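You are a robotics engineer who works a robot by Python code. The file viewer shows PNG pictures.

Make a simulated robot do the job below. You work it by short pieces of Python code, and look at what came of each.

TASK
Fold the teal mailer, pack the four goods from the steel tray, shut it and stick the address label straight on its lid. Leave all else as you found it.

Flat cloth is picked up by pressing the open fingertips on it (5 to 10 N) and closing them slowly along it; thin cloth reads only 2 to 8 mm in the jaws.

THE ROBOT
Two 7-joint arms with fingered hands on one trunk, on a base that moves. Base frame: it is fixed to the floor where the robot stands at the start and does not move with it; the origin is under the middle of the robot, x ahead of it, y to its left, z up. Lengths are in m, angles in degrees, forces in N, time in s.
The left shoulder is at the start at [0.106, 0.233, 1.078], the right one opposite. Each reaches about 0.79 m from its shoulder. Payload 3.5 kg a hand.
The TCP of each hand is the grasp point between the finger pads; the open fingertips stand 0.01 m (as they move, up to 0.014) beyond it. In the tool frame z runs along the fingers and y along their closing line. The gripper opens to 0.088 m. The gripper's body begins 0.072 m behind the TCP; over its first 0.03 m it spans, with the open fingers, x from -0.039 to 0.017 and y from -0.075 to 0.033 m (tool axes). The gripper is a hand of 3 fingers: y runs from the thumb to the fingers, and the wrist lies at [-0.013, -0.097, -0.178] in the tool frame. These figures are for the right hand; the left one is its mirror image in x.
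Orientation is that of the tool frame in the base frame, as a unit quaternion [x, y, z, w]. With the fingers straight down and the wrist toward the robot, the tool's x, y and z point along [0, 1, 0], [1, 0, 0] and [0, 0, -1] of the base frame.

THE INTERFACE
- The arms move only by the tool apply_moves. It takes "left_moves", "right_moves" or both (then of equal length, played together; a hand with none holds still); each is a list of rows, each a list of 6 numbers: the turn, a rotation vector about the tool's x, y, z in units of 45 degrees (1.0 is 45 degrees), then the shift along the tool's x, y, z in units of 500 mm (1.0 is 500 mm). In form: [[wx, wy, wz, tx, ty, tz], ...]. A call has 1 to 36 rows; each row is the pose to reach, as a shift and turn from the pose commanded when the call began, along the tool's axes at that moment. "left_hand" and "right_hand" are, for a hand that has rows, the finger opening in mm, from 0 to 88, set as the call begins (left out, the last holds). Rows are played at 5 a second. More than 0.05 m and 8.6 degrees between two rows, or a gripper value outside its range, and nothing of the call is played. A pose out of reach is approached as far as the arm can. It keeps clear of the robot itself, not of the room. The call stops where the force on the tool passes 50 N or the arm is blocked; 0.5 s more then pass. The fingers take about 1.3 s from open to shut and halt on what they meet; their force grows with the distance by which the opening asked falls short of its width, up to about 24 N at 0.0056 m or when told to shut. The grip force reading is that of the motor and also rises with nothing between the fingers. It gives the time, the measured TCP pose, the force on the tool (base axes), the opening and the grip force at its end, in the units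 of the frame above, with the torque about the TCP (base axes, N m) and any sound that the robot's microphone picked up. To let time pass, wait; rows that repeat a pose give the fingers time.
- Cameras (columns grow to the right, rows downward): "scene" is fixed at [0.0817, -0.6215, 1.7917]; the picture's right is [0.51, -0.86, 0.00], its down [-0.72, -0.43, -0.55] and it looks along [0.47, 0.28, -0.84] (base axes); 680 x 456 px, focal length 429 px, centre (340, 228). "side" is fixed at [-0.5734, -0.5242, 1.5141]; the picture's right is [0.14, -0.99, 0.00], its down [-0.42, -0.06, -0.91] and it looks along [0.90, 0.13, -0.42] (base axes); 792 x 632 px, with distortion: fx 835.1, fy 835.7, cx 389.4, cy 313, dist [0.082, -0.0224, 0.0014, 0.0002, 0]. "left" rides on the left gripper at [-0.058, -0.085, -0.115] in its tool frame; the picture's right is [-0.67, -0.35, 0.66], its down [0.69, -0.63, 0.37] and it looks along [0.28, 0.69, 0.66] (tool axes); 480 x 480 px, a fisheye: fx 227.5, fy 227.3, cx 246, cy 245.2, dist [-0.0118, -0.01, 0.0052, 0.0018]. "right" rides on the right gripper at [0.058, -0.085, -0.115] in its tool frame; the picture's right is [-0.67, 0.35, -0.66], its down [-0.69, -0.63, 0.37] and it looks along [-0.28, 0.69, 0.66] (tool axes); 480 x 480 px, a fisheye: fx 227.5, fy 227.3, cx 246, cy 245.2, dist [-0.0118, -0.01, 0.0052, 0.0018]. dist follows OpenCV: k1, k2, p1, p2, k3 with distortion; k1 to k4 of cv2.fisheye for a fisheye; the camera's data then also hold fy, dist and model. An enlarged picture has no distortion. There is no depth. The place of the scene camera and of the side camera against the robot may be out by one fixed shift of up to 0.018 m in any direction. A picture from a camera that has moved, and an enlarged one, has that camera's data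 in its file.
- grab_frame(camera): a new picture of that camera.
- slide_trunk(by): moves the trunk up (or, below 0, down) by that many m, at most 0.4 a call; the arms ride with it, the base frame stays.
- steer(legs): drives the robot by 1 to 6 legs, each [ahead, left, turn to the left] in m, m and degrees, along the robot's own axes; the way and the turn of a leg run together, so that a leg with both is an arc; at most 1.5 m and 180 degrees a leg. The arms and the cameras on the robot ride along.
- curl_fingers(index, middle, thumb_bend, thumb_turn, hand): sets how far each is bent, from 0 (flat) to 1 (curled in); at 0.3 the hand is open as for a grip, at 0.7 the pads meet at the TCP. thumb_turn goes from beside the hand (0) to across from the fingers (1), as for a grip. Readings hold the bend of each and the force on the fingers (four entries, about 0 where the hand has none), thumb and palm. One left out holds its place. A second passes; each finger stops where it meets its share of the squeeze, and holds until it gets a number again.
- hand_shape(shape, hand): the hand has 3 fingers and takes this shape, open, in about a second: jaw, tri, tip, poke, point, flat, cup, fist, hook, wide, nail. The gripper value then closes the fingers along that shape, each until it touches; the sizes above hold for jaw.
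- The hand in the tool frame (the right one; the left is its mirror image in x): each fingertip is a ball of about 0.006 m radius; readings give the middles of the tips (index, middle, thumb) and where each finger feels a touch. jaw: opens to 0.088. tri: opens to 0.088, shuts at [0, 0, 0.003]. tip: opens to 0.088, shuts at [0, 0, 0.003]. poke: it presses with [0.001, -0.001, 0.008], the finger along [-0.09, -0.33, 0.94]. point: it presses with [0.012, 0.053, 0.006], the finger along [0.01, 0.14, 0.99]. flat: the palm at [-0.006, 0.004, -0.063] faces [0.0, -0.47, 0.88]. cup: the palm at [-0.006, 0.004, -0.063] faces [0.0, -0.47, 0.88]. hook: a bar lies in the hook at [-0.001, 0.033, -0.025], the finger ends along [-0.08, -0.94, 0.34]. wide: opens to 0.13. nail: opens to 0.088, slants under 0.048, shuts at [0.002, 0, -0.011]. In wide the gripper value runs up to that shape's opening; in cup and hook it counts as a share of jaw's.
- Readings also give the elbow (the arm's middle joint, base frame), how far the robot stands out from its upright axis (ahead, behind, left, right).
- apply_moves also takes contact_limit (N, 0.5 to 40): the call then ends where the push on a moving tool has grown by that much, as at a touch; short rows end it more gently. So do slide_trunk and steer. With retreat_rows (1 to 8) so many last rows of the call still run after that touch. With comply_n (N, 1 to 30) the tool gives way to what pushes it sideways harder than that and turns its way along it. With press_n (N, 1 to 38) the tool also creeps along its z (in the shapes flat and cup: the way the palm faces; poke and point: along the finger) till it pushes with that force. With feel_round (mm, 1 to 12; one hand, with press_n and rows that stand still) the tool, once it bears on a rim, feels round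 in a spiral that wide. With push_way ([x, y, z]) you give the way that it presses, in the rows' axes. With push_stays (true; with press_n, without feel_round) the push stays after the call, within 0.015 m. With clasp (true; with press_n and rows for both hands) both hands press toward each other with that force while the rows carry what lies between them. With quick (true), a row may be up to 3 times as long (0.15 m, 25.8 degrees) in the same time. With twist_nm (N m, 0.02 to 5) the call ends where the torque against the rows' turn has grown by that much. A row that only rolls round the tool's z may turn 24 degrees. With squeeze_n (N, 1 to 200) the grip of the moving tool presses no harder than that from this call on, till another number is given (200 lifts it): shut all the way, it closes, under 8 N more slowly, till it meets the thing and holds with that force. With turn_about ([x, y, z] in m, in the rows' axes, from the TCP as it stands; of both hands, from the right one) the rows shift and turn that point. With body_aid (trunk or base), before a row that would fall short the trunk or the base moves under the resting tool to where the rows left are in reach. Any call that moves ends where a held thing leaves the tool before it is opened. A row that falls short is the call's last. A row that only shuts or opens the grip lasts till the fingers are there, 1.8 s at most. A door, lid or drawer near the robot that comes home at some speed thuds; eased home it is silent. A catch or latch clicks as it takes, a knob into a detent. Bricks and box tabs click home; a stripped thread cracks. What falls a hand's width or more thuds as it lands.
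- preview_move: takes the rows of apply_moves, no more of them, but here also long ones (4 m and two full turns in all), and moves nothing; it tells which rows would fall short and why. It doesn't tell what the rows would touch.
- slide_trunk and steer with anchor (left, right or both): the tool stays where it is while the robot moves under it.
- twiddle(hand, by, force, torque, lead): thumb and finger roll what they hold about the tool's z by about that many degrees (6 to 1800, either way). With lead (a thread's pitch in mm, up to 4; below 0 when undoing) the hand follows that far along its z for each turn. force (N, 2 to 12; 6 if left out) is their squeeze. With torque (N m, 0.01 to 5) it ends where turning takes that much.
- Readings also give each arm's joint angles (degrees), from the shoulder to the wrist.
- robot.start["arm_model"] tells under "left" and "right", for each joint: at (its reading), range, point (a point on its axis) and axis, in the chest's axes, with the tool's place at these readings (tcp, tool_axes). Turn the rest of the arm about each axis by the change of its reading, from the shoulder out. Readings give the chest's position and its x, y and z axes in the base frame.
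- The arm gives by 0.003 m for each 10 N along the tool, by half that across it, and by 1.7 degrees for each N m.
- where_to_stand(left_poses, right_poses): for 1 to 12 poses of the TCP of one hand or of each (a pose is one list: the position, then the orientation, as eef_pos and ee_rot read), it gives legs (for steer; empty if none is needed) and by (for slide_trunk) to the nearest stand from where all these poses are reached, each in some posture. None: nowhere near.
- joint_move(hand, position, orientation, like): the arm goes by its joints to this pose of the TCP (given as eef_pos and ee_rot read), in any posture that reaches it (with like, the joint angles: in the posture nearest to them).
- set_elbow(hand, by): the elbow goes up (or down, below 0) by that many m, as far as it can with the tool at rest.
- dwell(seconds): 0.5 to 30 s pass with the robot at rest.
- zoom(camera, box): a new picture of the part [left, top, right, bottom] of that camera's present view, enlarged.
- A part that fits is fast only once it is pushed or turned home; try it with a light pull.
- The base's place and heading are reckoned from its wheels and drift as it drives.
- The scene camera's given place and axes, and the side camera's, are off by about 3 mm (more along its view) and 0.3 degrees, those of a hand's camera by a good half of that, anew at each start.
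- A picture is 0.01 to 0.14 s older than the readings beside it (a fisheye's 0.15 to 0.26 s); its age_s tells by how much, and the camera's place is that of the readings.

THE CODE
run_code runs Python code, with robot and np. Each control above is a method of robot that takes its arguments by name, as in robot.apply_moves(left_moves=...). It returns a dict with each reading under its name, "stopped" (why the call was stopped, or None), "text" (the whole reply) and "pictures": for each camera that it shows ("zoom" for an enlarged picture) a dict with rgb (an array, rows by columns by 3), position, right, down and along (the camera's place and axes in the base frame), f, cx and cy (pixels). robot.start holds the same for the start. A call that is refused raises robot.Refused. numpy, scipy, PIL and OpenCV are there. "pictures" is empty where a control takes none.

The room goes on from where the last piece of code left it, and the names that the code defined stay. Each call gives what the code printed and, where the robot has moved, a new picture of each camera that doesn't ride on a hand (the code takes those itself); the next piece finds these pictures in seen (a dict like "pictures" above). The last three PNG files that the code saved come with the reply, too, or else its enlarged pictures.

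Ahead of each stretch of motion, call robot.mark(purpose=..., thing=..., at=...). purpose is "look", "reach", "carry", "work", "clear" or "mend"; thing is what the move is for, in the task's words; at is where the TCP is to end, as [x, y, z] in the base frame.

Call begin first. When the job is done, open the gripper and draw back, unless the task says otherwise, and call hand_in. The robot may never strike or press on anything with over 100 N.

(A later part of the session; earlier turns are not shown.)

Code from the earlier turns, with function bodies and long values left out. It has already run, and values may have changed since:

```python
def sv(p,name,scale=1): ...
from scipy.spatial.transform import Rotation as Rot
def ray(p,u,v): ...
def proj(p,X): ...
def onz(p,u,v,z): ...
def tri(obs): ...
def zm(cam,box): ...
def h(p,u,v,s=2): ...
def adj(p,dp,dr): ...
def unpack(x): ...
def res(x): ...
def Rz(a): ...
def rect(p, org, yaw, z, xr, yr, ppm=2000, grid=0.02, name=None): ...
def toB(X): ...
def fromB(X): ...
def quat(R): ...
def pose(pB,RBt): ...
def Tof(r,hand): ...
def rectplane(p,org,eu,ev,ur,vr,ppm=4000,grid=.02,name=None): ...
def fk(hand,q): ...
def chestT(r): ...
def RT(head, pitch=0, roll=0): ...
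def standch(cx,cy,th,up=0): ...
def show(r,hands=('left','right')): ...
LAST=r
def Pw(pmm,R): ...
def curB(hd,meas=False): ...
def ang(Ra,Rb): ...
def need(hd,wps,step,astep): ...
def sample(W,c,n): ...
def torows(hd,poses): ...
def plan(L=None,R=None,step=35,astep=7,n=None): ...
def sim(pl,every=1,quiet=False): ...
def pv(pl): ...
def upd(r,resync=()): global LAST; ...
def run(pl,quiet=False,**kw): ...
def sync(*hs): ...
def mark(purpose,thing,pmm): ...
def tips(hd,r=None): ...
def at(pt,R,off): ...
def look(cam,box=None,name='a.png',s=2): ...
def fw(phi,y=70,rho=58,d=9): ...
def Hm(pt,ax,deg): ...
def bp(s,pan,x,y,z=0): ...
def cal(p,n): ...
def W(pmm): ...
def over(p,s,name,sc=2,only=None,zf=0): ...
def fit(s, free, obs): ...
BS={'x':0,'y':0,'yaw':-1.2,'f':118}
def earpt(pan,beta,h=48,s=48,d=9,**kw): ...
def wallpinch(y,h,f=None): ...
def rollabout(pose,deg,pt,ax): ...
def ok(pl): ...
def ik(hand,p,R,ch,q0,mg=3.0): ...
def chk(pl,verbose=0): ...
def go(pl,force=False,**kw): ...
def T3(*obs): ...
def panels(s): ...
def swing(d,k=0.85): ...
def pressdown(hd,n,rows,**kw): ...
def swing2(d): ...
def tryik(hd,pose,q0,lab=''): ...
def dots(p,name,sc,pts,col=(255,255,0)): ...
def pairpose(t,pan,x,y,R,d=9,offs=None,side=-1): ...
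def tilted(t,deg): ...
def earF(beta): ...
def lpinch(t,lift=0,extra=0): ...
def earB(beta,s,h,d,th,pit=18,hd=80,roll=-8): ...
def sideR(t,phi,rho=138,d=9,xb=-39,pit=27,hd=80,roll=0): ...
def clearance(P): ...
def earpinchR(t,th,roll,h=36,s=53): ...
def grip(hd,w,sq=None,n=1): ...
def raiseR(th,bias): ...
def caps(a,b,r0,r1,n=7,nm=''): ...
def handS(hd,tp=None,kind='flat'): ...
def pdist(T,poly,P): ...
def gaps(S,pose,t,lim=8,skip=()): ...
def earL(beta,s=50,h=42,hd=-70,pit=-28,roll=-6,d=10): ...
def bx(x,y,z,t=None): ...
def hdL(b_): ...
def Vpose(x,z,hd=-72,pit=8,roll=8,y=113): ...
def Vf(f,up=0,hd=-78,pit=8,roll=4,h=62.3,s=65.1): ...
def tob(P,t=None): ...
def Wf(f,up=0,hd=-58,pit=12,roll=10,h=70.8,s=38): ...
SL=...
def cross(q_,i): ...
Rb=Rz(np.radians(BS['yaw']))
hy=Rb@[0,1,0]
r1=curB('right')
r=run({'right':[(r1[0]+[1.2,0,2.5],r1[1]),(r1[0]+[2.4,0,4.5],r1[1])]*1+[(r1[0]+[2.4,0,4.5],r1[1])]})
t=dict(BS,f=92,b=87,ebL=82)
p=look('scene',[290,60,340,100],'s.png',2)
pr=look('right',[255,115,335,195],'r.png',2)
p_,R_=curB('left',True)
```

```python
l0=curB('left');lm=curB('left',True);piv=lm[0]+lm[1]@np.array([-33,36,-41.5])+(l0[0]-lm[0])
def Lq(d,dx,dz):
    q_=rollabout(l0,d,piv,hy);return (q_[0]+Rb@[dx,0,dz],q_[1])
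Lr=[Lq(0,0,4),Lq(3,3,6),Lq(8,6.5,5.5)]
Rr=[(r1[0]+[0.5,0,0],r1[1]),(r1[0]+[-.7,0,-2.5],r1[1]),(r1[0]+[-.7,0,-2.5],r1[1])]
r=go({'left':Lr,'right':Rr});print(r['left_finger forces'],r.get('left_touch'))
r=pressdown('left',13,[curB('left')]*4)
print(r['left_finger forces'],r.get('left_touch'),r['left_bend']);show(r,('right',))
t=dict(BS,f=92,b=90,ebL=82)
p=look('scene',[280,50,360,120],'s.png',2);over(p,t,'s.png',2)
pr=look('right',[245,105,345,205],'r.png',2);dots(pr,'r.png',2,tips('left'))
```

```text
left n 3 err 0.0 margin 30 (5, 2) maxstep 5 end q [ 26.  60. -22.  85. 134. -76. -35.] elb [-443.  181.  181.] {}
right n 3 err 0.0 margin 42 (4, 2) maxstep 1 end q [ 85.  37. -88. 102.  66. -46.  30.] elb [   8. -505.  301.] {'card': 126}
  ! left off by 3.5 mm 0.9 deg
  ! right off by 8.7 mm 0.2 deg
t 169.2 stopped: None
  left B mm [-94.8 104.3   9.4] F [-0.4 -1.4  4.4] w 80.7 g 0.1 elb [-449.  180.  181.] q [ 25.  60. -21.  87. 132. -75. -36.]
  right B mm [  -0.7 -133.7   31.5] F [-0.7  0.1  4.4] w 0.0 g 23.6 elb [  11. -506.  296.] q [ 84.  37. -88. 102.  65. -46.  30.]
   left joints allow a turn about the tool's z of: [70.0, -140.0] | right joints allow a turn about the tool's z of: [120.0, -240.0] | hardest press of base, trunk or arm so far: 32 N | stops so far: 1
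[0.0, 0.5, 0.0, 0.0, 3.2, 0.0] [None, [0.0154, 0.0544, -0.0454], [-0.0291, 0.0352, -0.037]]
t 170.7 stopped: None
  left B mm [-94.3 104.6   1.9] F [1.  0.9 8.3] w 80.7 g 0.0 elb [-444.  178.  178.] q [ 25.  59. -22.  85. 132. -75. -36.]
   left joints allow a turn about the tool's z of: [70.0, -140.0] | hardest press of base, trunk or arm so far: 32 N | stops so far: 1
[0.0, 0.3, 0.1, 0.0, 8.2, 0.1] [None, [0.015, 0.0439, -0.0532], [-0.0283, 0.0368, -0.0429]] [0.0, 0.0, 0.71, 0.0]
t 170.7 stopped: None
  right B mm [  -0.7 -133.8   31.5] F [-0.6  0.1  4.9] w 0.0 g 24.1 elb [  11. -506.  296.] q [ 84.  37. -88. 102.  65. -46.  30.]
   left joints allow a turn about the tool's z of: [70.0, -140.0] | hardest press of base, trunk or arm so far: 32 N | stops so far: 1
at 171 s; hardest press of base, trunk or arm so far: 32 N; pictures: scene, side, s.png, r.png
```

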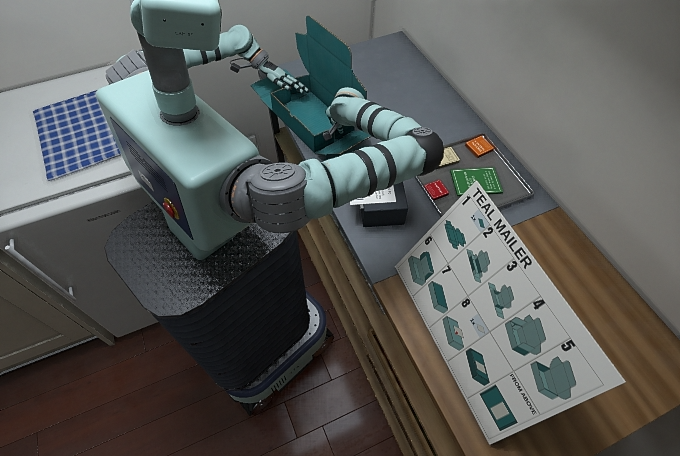

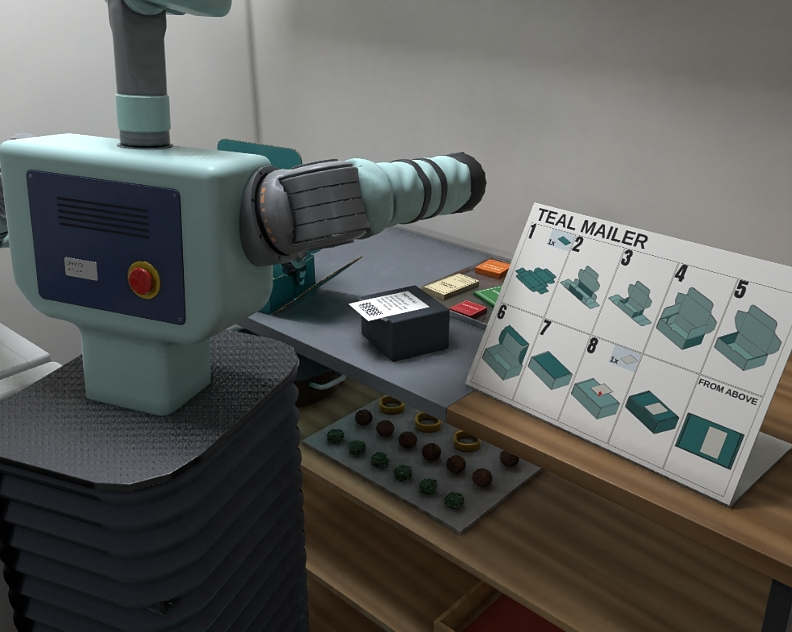

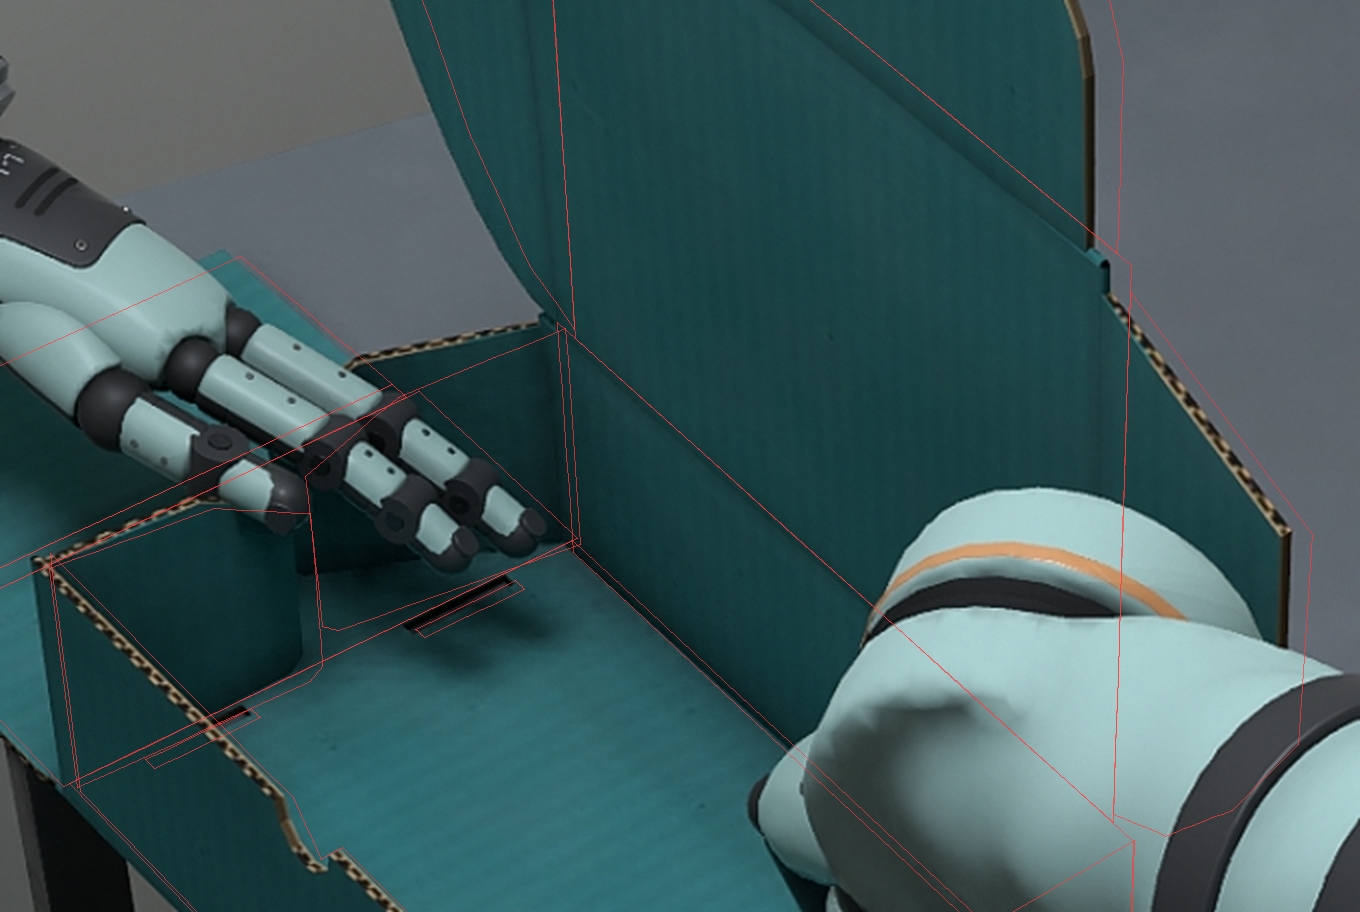

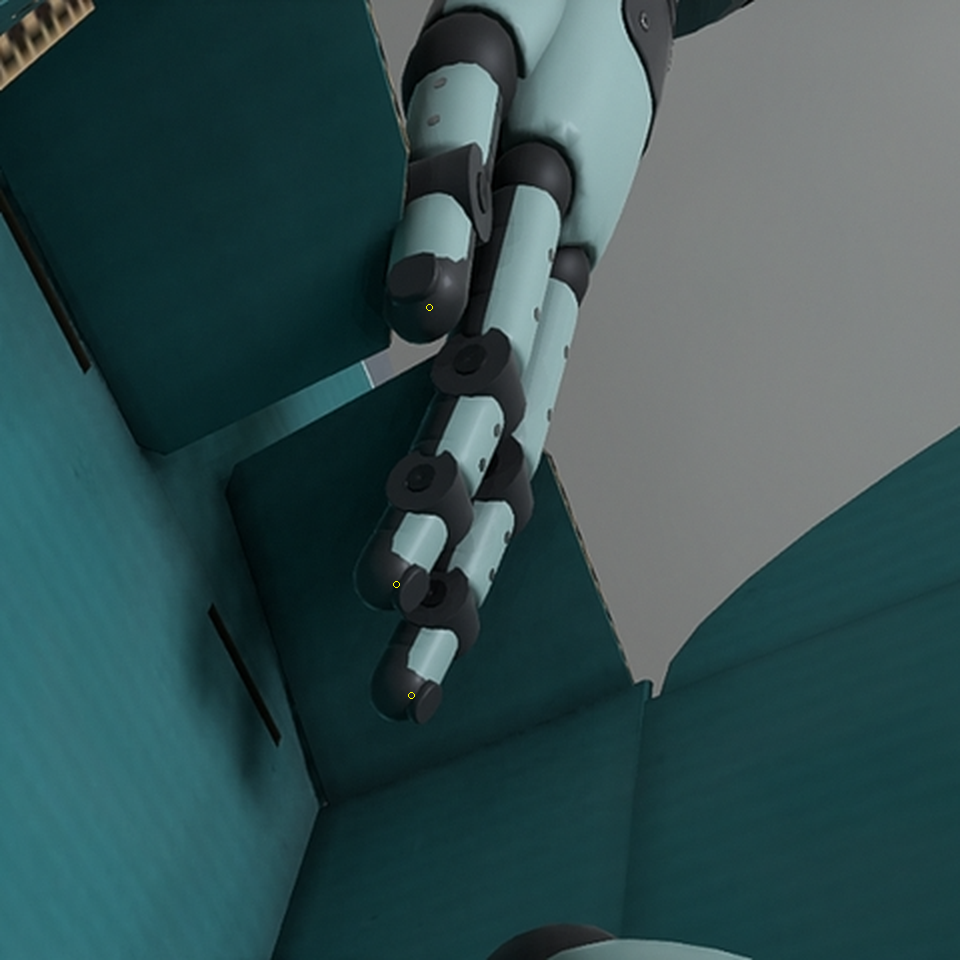

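```python
LF=np.array(LAST['left_fingertips'])*1000;print(LF)
PL={0:[LF[0],np.array([-9.5,70,-32.]),np.array([-9.5,54,-47.5]),np.array([-9.5,27,-68.])],1:[LF[1],np.array([9,77,-28.]),np.array([9.3,60,-46.5]),np.array([9.5,30,-69.5])],2:[LF[2],LF[2]+[3,-14,-12],np.array([-25,8,-70.]),np.array([-12,-35,-85.])]}
SL=[s for s in SL if s[2] not in('index','middle','thumb')]
for i,nm in enumerate(('index','middle','thumb')):
    for a,b_,r0_,r1_ in zip(PL[i],PL[i][1:],(6 if i<2 else 7,6.8,7.5),(6.8,7.5,7.8 if i<2 else 13)): SL+=caps(a,b_,r0_,r1_,9,nm)
lm=curB('left',True);u=dict(BS,f=92,b=91,ebL=68,efL=88)
print('now',tob(lm[0]+lm[1]@[-28.3,36.8,-42.9]).round(1),tob(lm[0]+lm[1]@[15,43.9,-53.2]).round(1),gaps(SL,lm,u))
THP=LF[2]+(PL[2][1]-LF[2])*0.55
def W2(hd,pit,tilt,x=-33,z=71.5,y=113.5):
    R_=Rot.from_rotvec(hy*np.radians(tilt)).as_matrix()@RT(BS['yaw']+hd,pit,0);return at(bx(x,y,z),R_,THP)
u['ebL']=80
for a in [(-85,32,18),(-85,32,23),(-85,30,26),(-90,32,23),(-80,34,24)]:
    q_=W2(*a);print(a,cross(q_,0),cross(q_,1),gaps(SL,q_,u));tryik('left',q_,LAST['left_joint angles'])
# the rolled jaw, for comparison
for roll in (-70,-80):
    q_=at(bx(0,113,72),RT(BS['yaw'],0,roll),[0,0,-12]);tryik('left',q_,[25,60,-22,85,110,-60,30],'jaw')
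```

```text
[[ -9.9  80.9 -20.7]
 [  9.3  89.2 -16.5]
 [-28.3  50.4 -41.3]]
now [-21.4 116.2  57.7] [ 18.3 137.4  59.7] {'efL:index': 5, 'efL:thumb': -3, 'ebL:middle': -1}
(-85, 32, 18) (array([-14.6, 113. ,  72.2]), 45) (array([  4.2, 113. ,  69. ]), 52) {'efL:index': 5, 'efL:thumb': -1}
 err 0 0 [  38.   46.  -25.   56.  160. -116.  -44.] elb [-365.  151.  161.] wr [-108.  263.   99.] d 545 {'table': 98}
(-85, 32, 23) (array([-14.6, 113. ,  70.6]), 45) (array([  3.9, 113. ,  65.7]), 52) {'efL:index': 4, 'efL:thumb': -1, 'ebL:middle': 6}
 err 0 0 [  38.   45.  -22.   55.  160. -121.  -36.] elb [-361.  145.  156.] wr [-106.  263.   96.] d 548 {'table': 95}
(-85, 30, 26) (array([-14.7, 113. ,  69.6]), 45) (array([  3.5, 113. ,  63.7]), 52) {'efL:index': 3, 'efL:middle': 7, 'efL:thumb': -1, 'ebL:middle': 4}
 err 0 0 [  39.   44.  -22.   54.  160. -123.  -32.] elb [-357.  145.  158.] wr [-101.  263.  100.] d 549 {'table': 99}
(-90, 32, 23) (array([-14.7, 113. ,  70.8]), 46) (array([  3.8, 113. ,  66.1]), 56) {'efL:index': 4, 'efL:thumb': 0, 'ebL:middle': 5}
 err 0 0 [  41.   38.  -13.   47.  161. -137.  -29.] elb [-335.  127.  148.] wr [-90. 264.  89.] d 561 {'table': 89}
(-80, 34, 24) (array([-14.4, 113. ,  70.2]), 43) (array([  4.1, 113. ,  64.8]), 49) {'efL:index': 4, 'efL:middle': 8, 'efL:thumb': -1, 'ebL:middle': 5}
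 err 0 0 [  34.   47.  -21.   61.  157. -112.  -37.] elb [-382.  152.  153.] wr [-123.  262.   96.] d 536 {'table': 96}
jaw err 0 0 [ 14.  48.  -8.  91. 132. -60.  20.] elb [-474.  142.  123.] wr [-196.  212.  117.] d 454 {'fridge': 100}
jaw err 0 0 [ 14.  42.  -5.  86. 140. -66.  19.] elb [-468.  124.  104.] wr [-197.  218.   88.] d 470 {'fridge': 79, 'table': 117}
at 171 s; hardest press of base, trunk or arm so far: 32 N; pictures: none, as the robot has not moved
```

```python
OPW=66
JT=np.array([[-5,OPW/2+6,2.5],[9.2,OPW/2+6,3],[0,-OPW/2-6.5,2]])
SJ=handS('left',JT,'jaw')
TCJ=np.array([0,-OPW/2-7.5,-12.])
def RW(roll=-78,tilt=4.3): return Rot.from_rotvec(-hy*np.radians(tilt)).as_matrix()@RT(BS['yaw'],0,roll)
def Wj(f,up=0,h=72,s=36,**kw):
    u=dict(BS,f=f,efL=89,ebL=82,b=91);P=bp(u,'efL',-74.5-h,113+s,-1.5)+[0,0,up]
    return at(P,RW(**kw),TCJ),u
for f_ in (70.3,80,88):
    q_,u=Wj(f_);print(f_,[tob(q_[0]+q_[1]@v).round(1) for v in JT],gaps(SJ,q_,u))
l0=curB('left');mid=(bx(-45,122,108),RW())
pl=plan(L=[(l0[0]+[-3,4,24],l0[1]),(bx(-35,135,70),RT(BS['yaw']-30,14,-42)),mid],step=26,astep=8)
for q_ in pl['left']: print(tob(q_[0]).round(),gaps(SL,q_,dict(BS,f=72,b=91,ebL=80)))
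chk({'left':pl['left']+[Wj(70.3,10)[0],Wj(70.3)[0],Wj(80)[0],Wj(88)[0]]},2)
```

```text
70.3 [array([14.3, 98.4, 89.3]), array([ 15.3, 100.9,  75.3]), array([-63.7,  99.9,  78.6])] {'efL:thumb': 0}
80 [array([27.6, 98.4, 86.5]), array([ 28.6, 100.9,  72.5]), array([-50.3,  99.9,  75.8])] {'efL:thumb': 0, 'ebL:middle': 4}
88 [array([38.1, 98.4, 82.5]), array([ 39.1, 100.9,  68.6]), array([-39.8,  99.9,  71.9])] {'efL:thumb': 0, 'ebL:middle': -1}
[-23. 151.  26.] {'efL:thumb': 6, 'ebL:middle': 5}
[-26. 147.  36.] {}
[-29. 143.  47.] {}
[-32. 140.  57.] {}
[-34. 136.  67.] {}
[-36. 133.  75.] {}
[-38. 131.  82.] {}
[-40. 129.  88.] {}
[-42. 127.  95.] {}
[-43. 124. 101.] {}
[-45. 122. 108.] {}
   0 [-97. 109.  26.] [ 26.  61. -21.  87. 134. -76. -34.] [-448.  185.  189.]
   2 [-101.  100.   47.] [ 25.  62. -20.  86. 142. -77. -24.] [-453.  187.  191.]
   4 [-105.   92.   67.] [ 23.  64. -20.  87. 148. -74. -15.] [-463.  189.  196.]
   6 [-108.   86.   82.] [ 19.  64. -18.  88. 154. -69.  -9.] [-480.  186.  190.]
   8 [-110.   81.   95.] [ 13.  63. -15.  92. 159. -62.  -5.] [-501.  180.  182.]
   10 [-112.   76.  108.] [  7.  62. -12.  97. 161. -53.   1.] [-524.  171.  173.]
   12 [-88.  61.  82.] [ 11.  57. -16.  93. 157. -52.  -1.] [-500.  162.  152.]
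   14 [-65.  66.  75.] [ 16.  55. -19.  87. 157. -53.  -0.] [-475.  160.  146.]
left n 15 err 0.0 margin 3 (5, 10) maxstep 5 end q [ 16.  55. -19.  87. 157. -53.  -0.] elb [-475.  160.  146.] {'fridge': 114, 'table': 121}
at 171 s; hardest press of base, trunk or arm so far: 32 N; pictures: none, as the robot has not moved
```

```python
mid=(bx(-40,124,102),RW(-76))
pl=plan(L=[(l0[0]+[-3,4,24],l0[1]),(bx(-33,135,68),RT(BS['yaw']-30,14,-42)),mid],step=26,astep=8)
mark('mend','teal mailer: hold both walls upright by the left ears',Wj(88)[0][0])
r=go(pl,force=True);sync('left')
r=robot.hand_shape(shape='jaw',hand='left');upd(r,('left',));show(r)
BS.update(f=70.3,b=91,ebL=80,efL=88)
p=look('scene',[270,20,420,170],'s.png',2);over(p,BS,'s.png',2)
pl_=look('left',None,'l.png',2);over(pl_,BS,'l.png',2)
pr=look('right',[230,70,370,210],'r.png',2);over(pr,BS,'r.png',2);dots(pr,'r.png',2,tips('left'))
```

```text
left n 11 err 0.0 margin 4 (5, 10) maxstep 5 end q [  8.  63. -13.  96. 160. -52.  -0.] elb [-520.  174.  176.] {}
  ! left off by 4.0 mm 0.6 deg
t 173.5 stopped: None
  left B mm [-109.8   78.3   98.6] F [-0.3 -0.1  0.2] w 80.7 g 0.1 elb [-523.  151.  138.] q [  5.  54.  -3.  97. 148. -60.  11.]
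   left joints allow a turn about the tool's z of: [50.0, -120.0] | hardest press of base, trunk or arm so far: 32 N | stops so far: 1
t 174.4 stopped: None
  left B mm [-109.4   78.    99. ] F [ 0.1  1.4 -0.5] w 84.1 g 0.1 elb [-522.  149.  141.] q [  6.  54.  -3.  97. 148. -60.  11.]
  right B mm [  -0.  -133.8   31.5] F [-0.1 -0.9  4.9] w 0.0 g 23.9 elb [   9. -509.  298.] q [ 84.  37. -88. 102.  65. -46.  30.]
   hardest press of base, trunk or arm so far: 32 N | stops so far: 1
at 174 s; hardest press of base, trunk or arm so far: 32 N; pictures: scene, side, s.png, l.png, r.png
```

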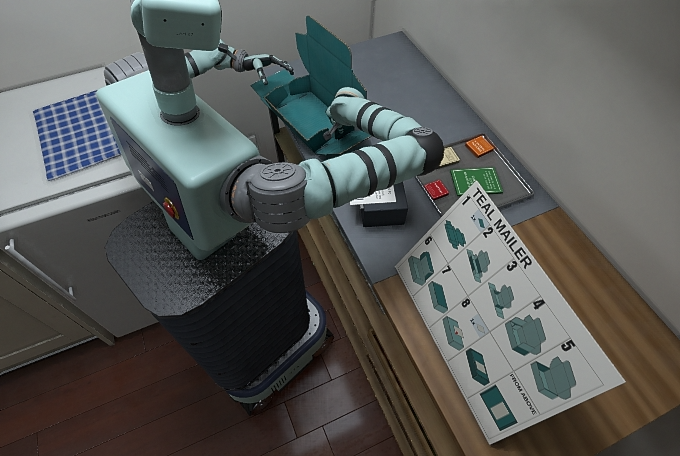

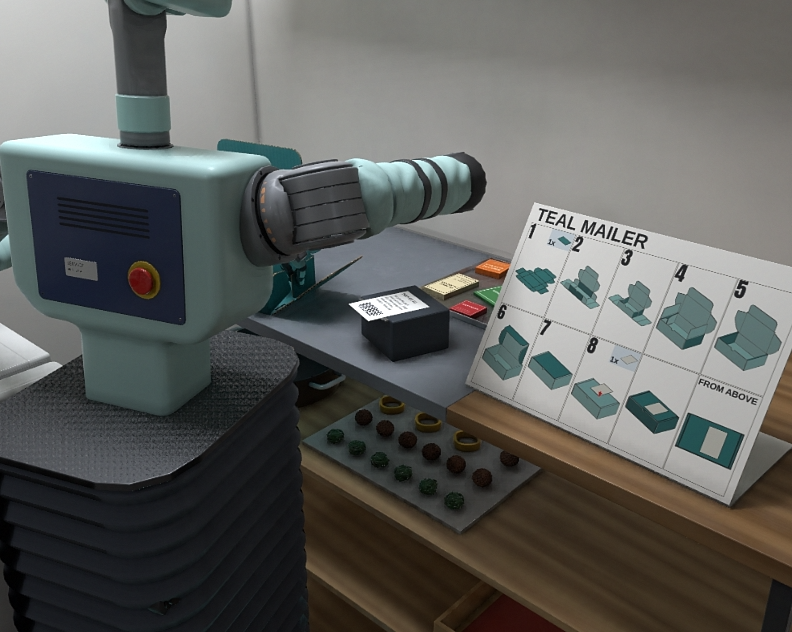

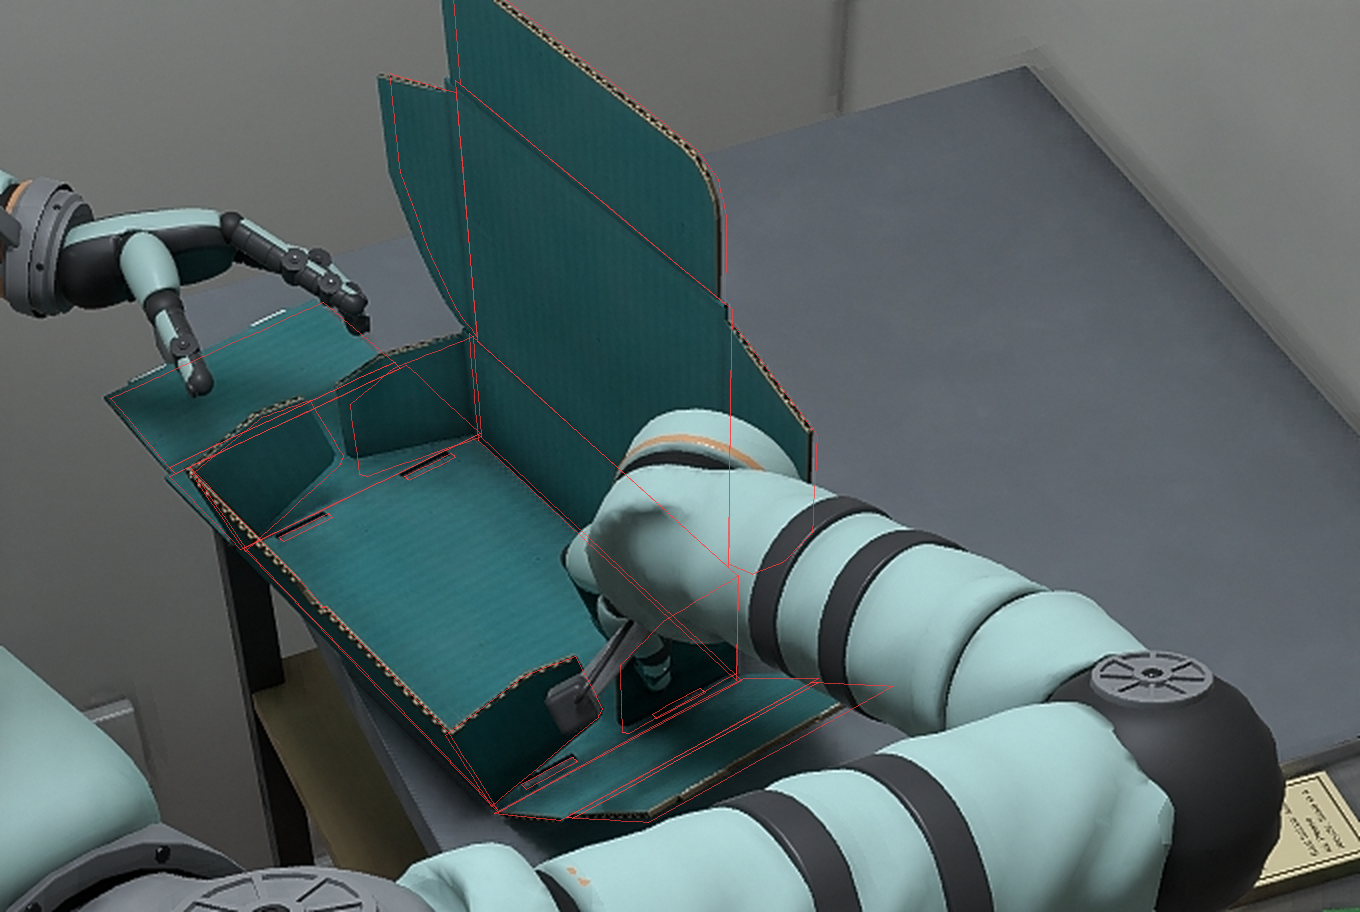

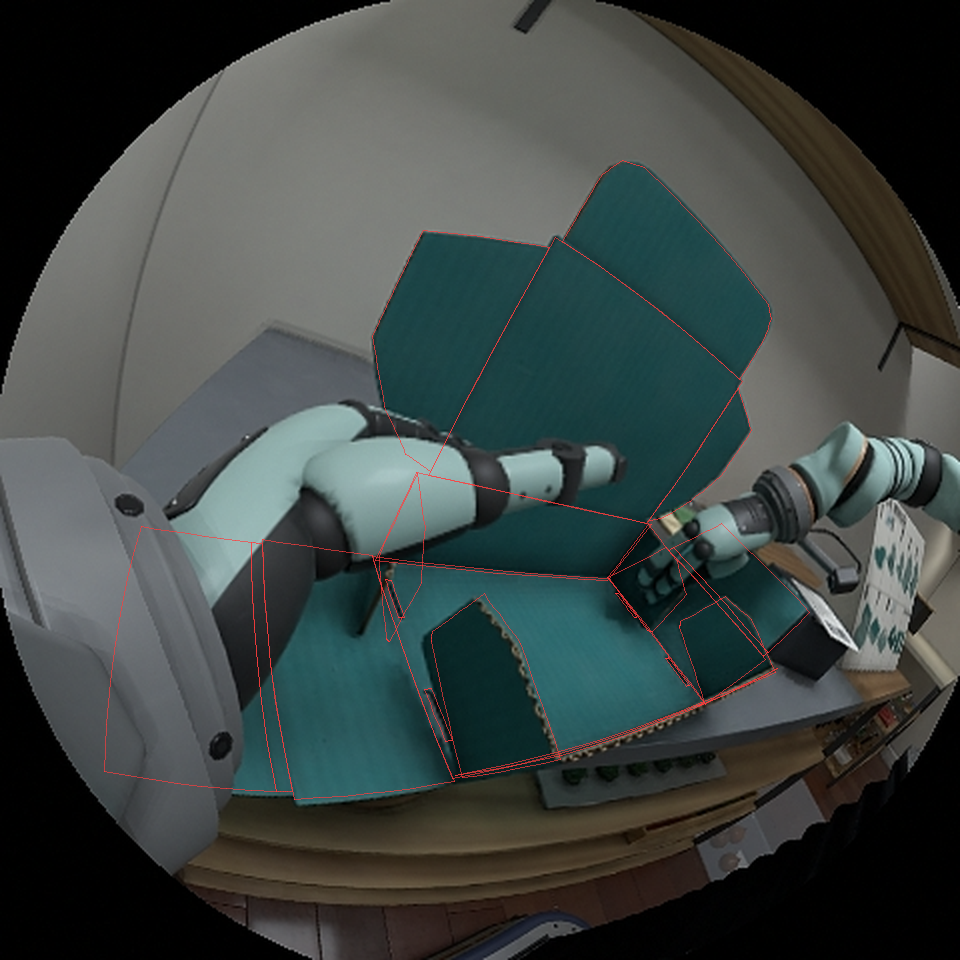

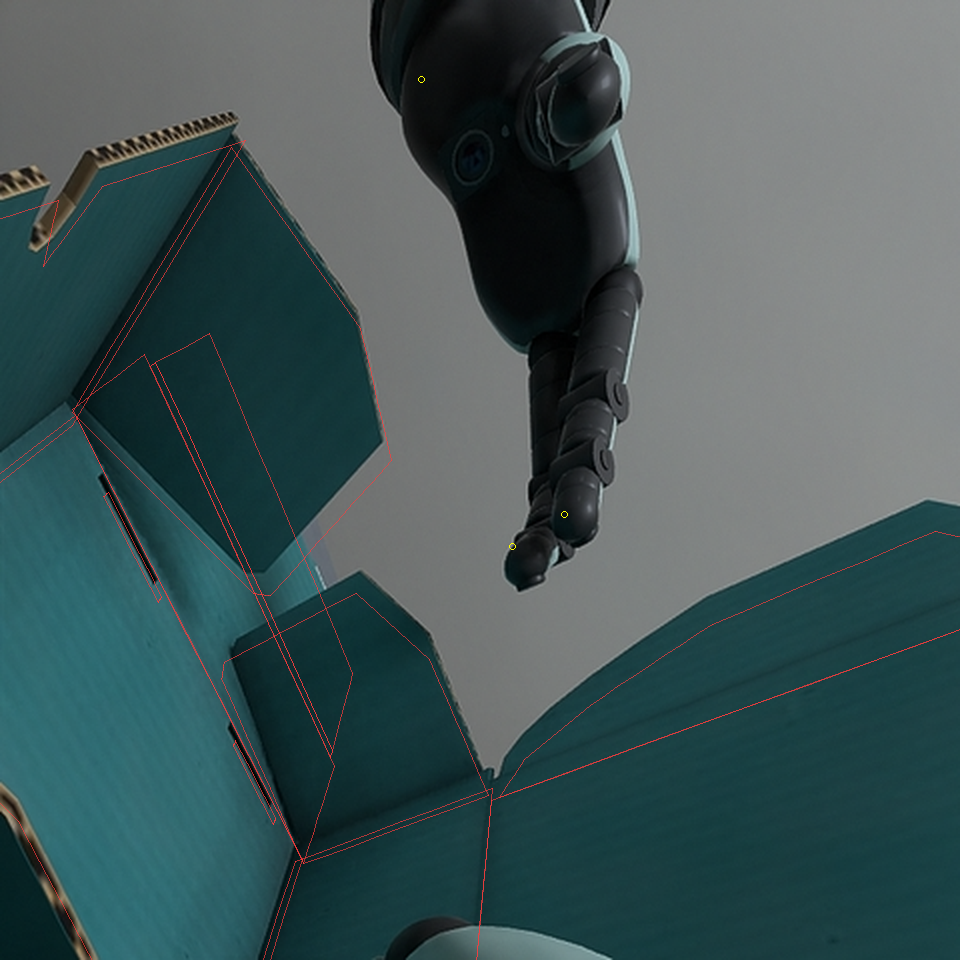

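```python
BS.update(x=-43.2,y=-33.5,yaw=13.2,ebL=70,efL=84);Rb=Rz(np.radians(BS['yaw']));hy=Rb@[0,1,0]
def Wj(f,up=0,h=71.5,s=36,**kw):
    u=dict(BS,f=f,efL=87,b=91);P=bp(u,'efL',-74.5-h,113+s,-1.5)+[0,0,up]
    return at(P,RW(roll=-77,**kw),TCJ),u
pl=plan(L=[Wj(70.3,12)[0]],step=14)
n0=len(pl['left'])
pl['left']+=[Wj(70.3,5)[0],Wj(70.3,0)[0]]+[Wj(f_)[0] for f_ in [75,80,84,87.5]]
r=go(pl,left_hand=OPW,squeeze_n=30);print(r['left_finger forces'],r.get('left_touch'),r['left_fingertips'])
t=dict(BS,f=88)
p=look('scene',[280,50,360,120],'s.png',2);over(p,t,'s.png',2)
pl_=look('left',None,'l.png',2);over(pl_,t,'l.png',2)
pr=look('right',[230,70,370,210],'r.png',2);over(pr,t,'r.png',2);dots(pr,'r.png',2,tips('left'))
```

```text
left n 8 err 0.0 margin 18 (5, 0) maxstep 2 end q [ 13.  48.  -8.  89. 144. -59.  10.] elb [-480.  139.  119.] {'fridge': 93, 'table': 127}
t 176.5 stopped: None
  left B mm [-67.5  65.   73.7] F [ 1.1 -0.2  0.8] w 58.6 g 15.3 elb [-481.  137.  121.] q [ 13.  48.  -8.  90. 144. -58.  10.]
   left joints allow a turn about the tool's z of: [60.0, -130.0] | hardest press of base, trunk or arm so far: 32 N | stops so far: 1
[0.0, 0.3, 0.0, 0.0, 0.3, 0.0] [None, None, [0.0062, -0.037, -0.0128]] [[-0.0042, 0.0361, 0.0065], [0.0087, 0.0336, 0.0027], [-0.0007, -0.0273, 0.0035]]
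at 177 s; hardest press of base, trunk or arm so far: 32 N; pictures: scene, side, s.png, l.png, r.png
```

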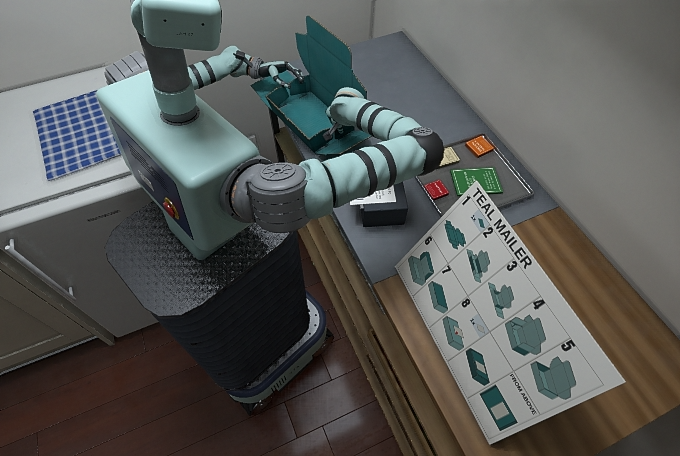

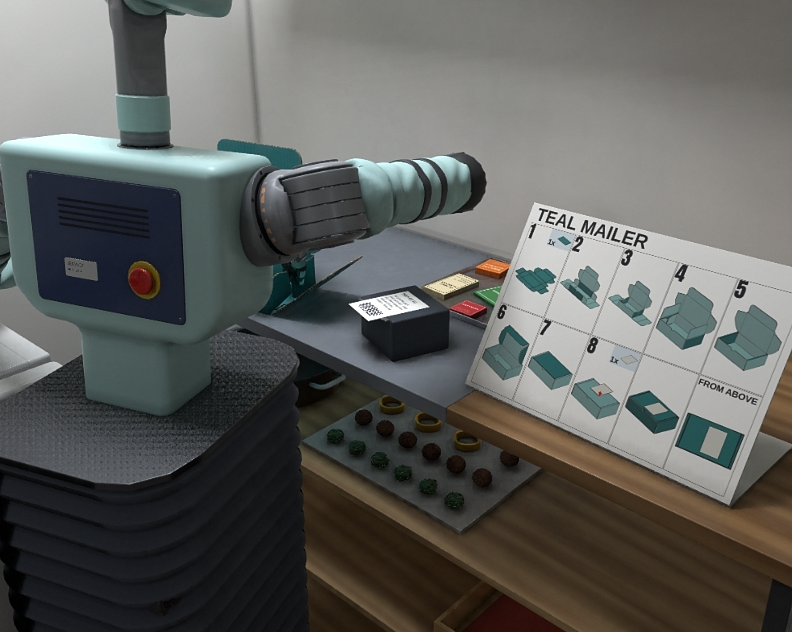

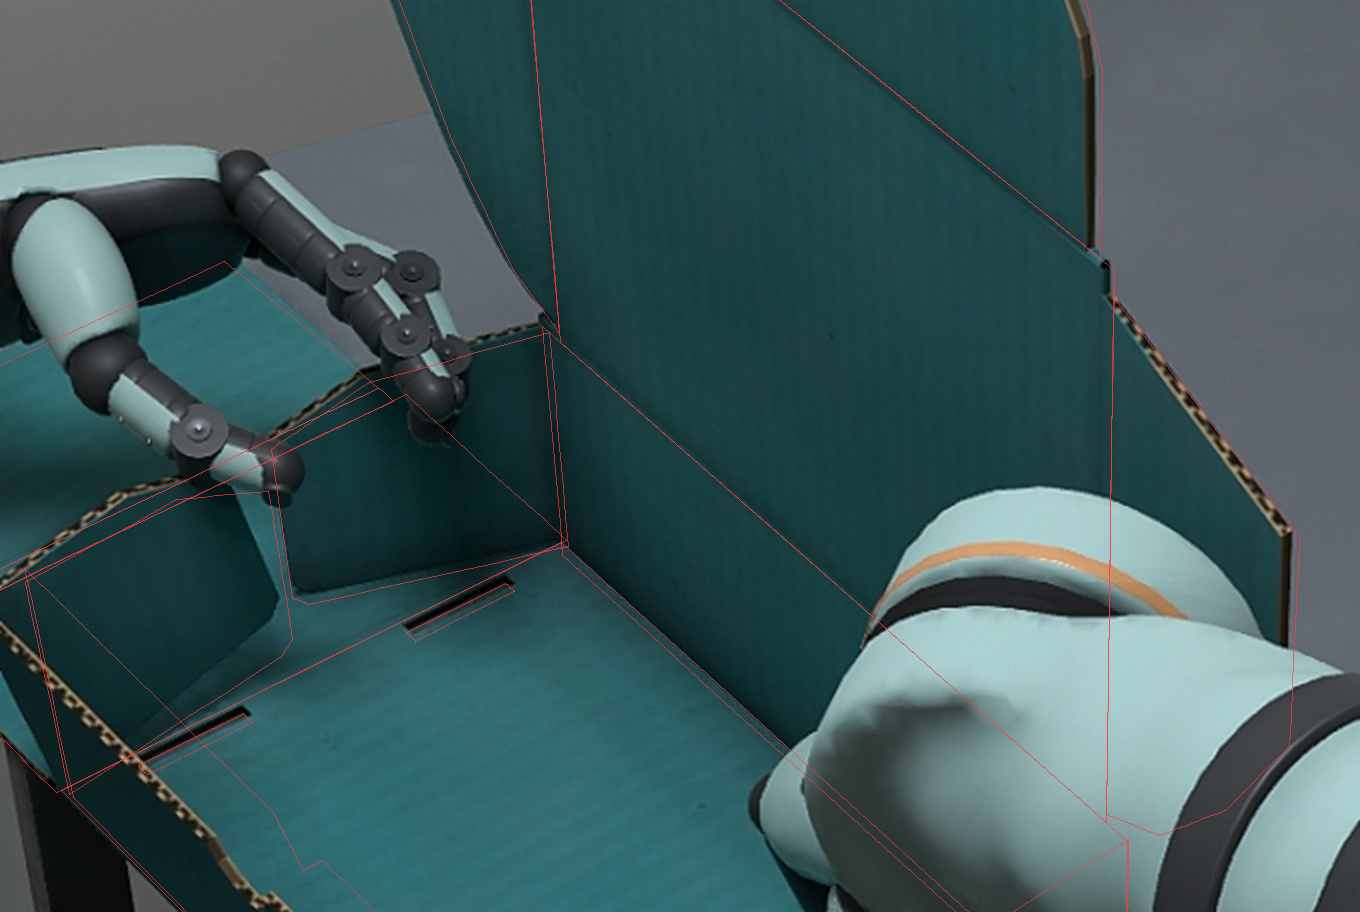

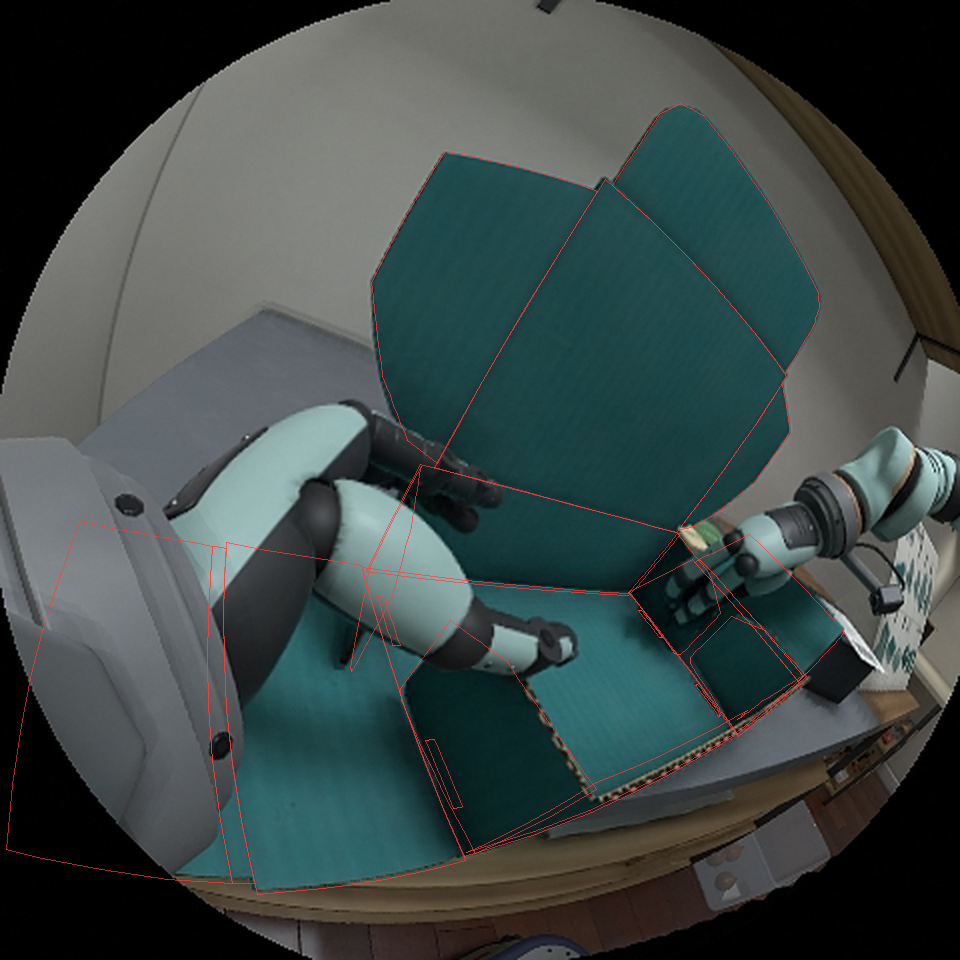

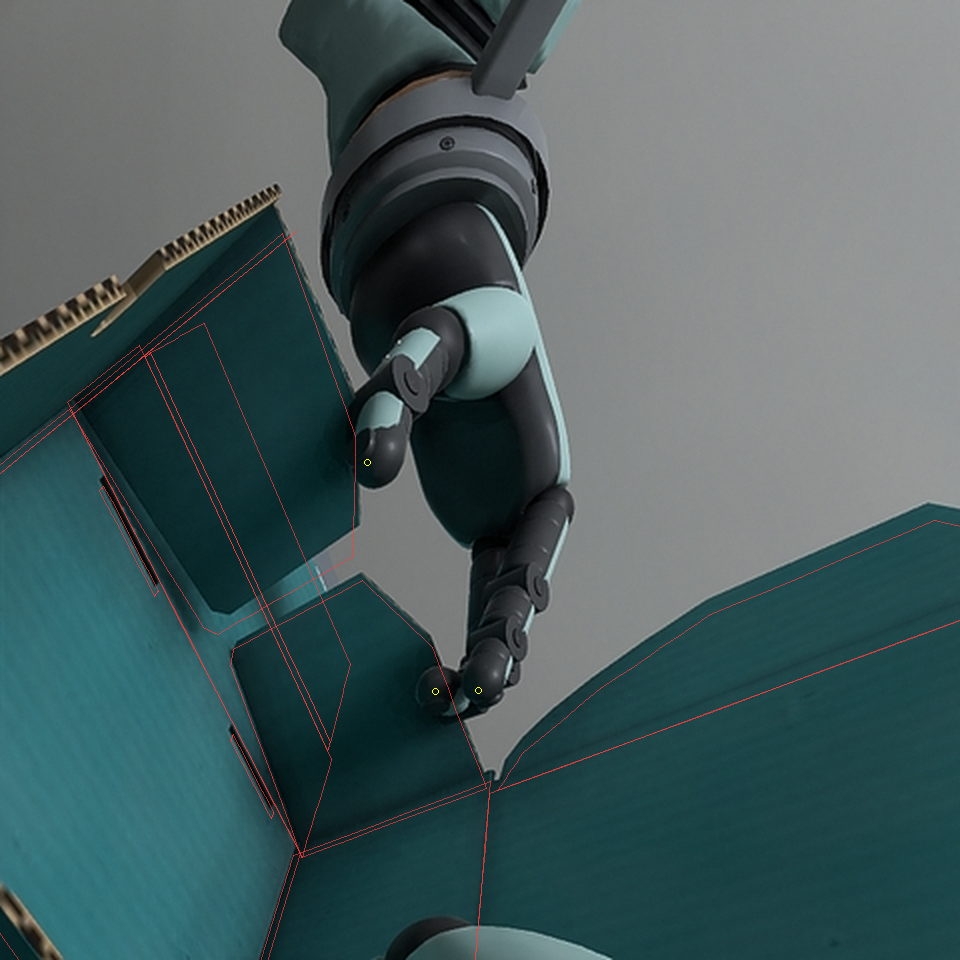

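```python
r=robot.dwell(seconds=0.5);upd(r);show(r)
print(r['left_finger forces'],r.get('left_touch'),r['left_fingertips'],r['left_bend'],r['left_shape'])
p=look('scene',[280,50,360,120],'s.png',2);over(p,t,'s.png',2)
pr=look('right',[230,70,370,210],'r.png',2);over(pr,t,'r.png',2);dots(pr,'r.png',2,tips('left'))
```

```text
t 177.2 stopped: None
  left B mm [-66.5  66.1  74.8] F [2.1 0.8 4.4] w 58.1 g 2.2 elb [-481.  139.  120.] q [ 13.  48.  -8.  89. 144. -58.  10.]
  right B mm [  -0.3 -133.8   31.4] F [-1.4 -0.4  5.7] w 0.0 g 24.4 elb [   7. -508.  297.] q [ 84.  37. -88. 102.  65. -46.  30.]
   hardest press of base, trunk or arm so far: 32 N | stops so far: 1
[0.0, 0.2, 0.0, 0.0, 4.4, 0.1] [None, None, [0.004, -0.0366, -0.0128]] [[-0.005, 0.034, 0.0043], [0.0095, 0.0372, 0.0027], [-0.0023, -0.0298, 0.0042]] [0.44, 0.42, 0.54, 0.98] jaw
at 178 s; hardest press of base, trunk or arm so far: 32 N; pictures: scene, side, s.png, r.png
```

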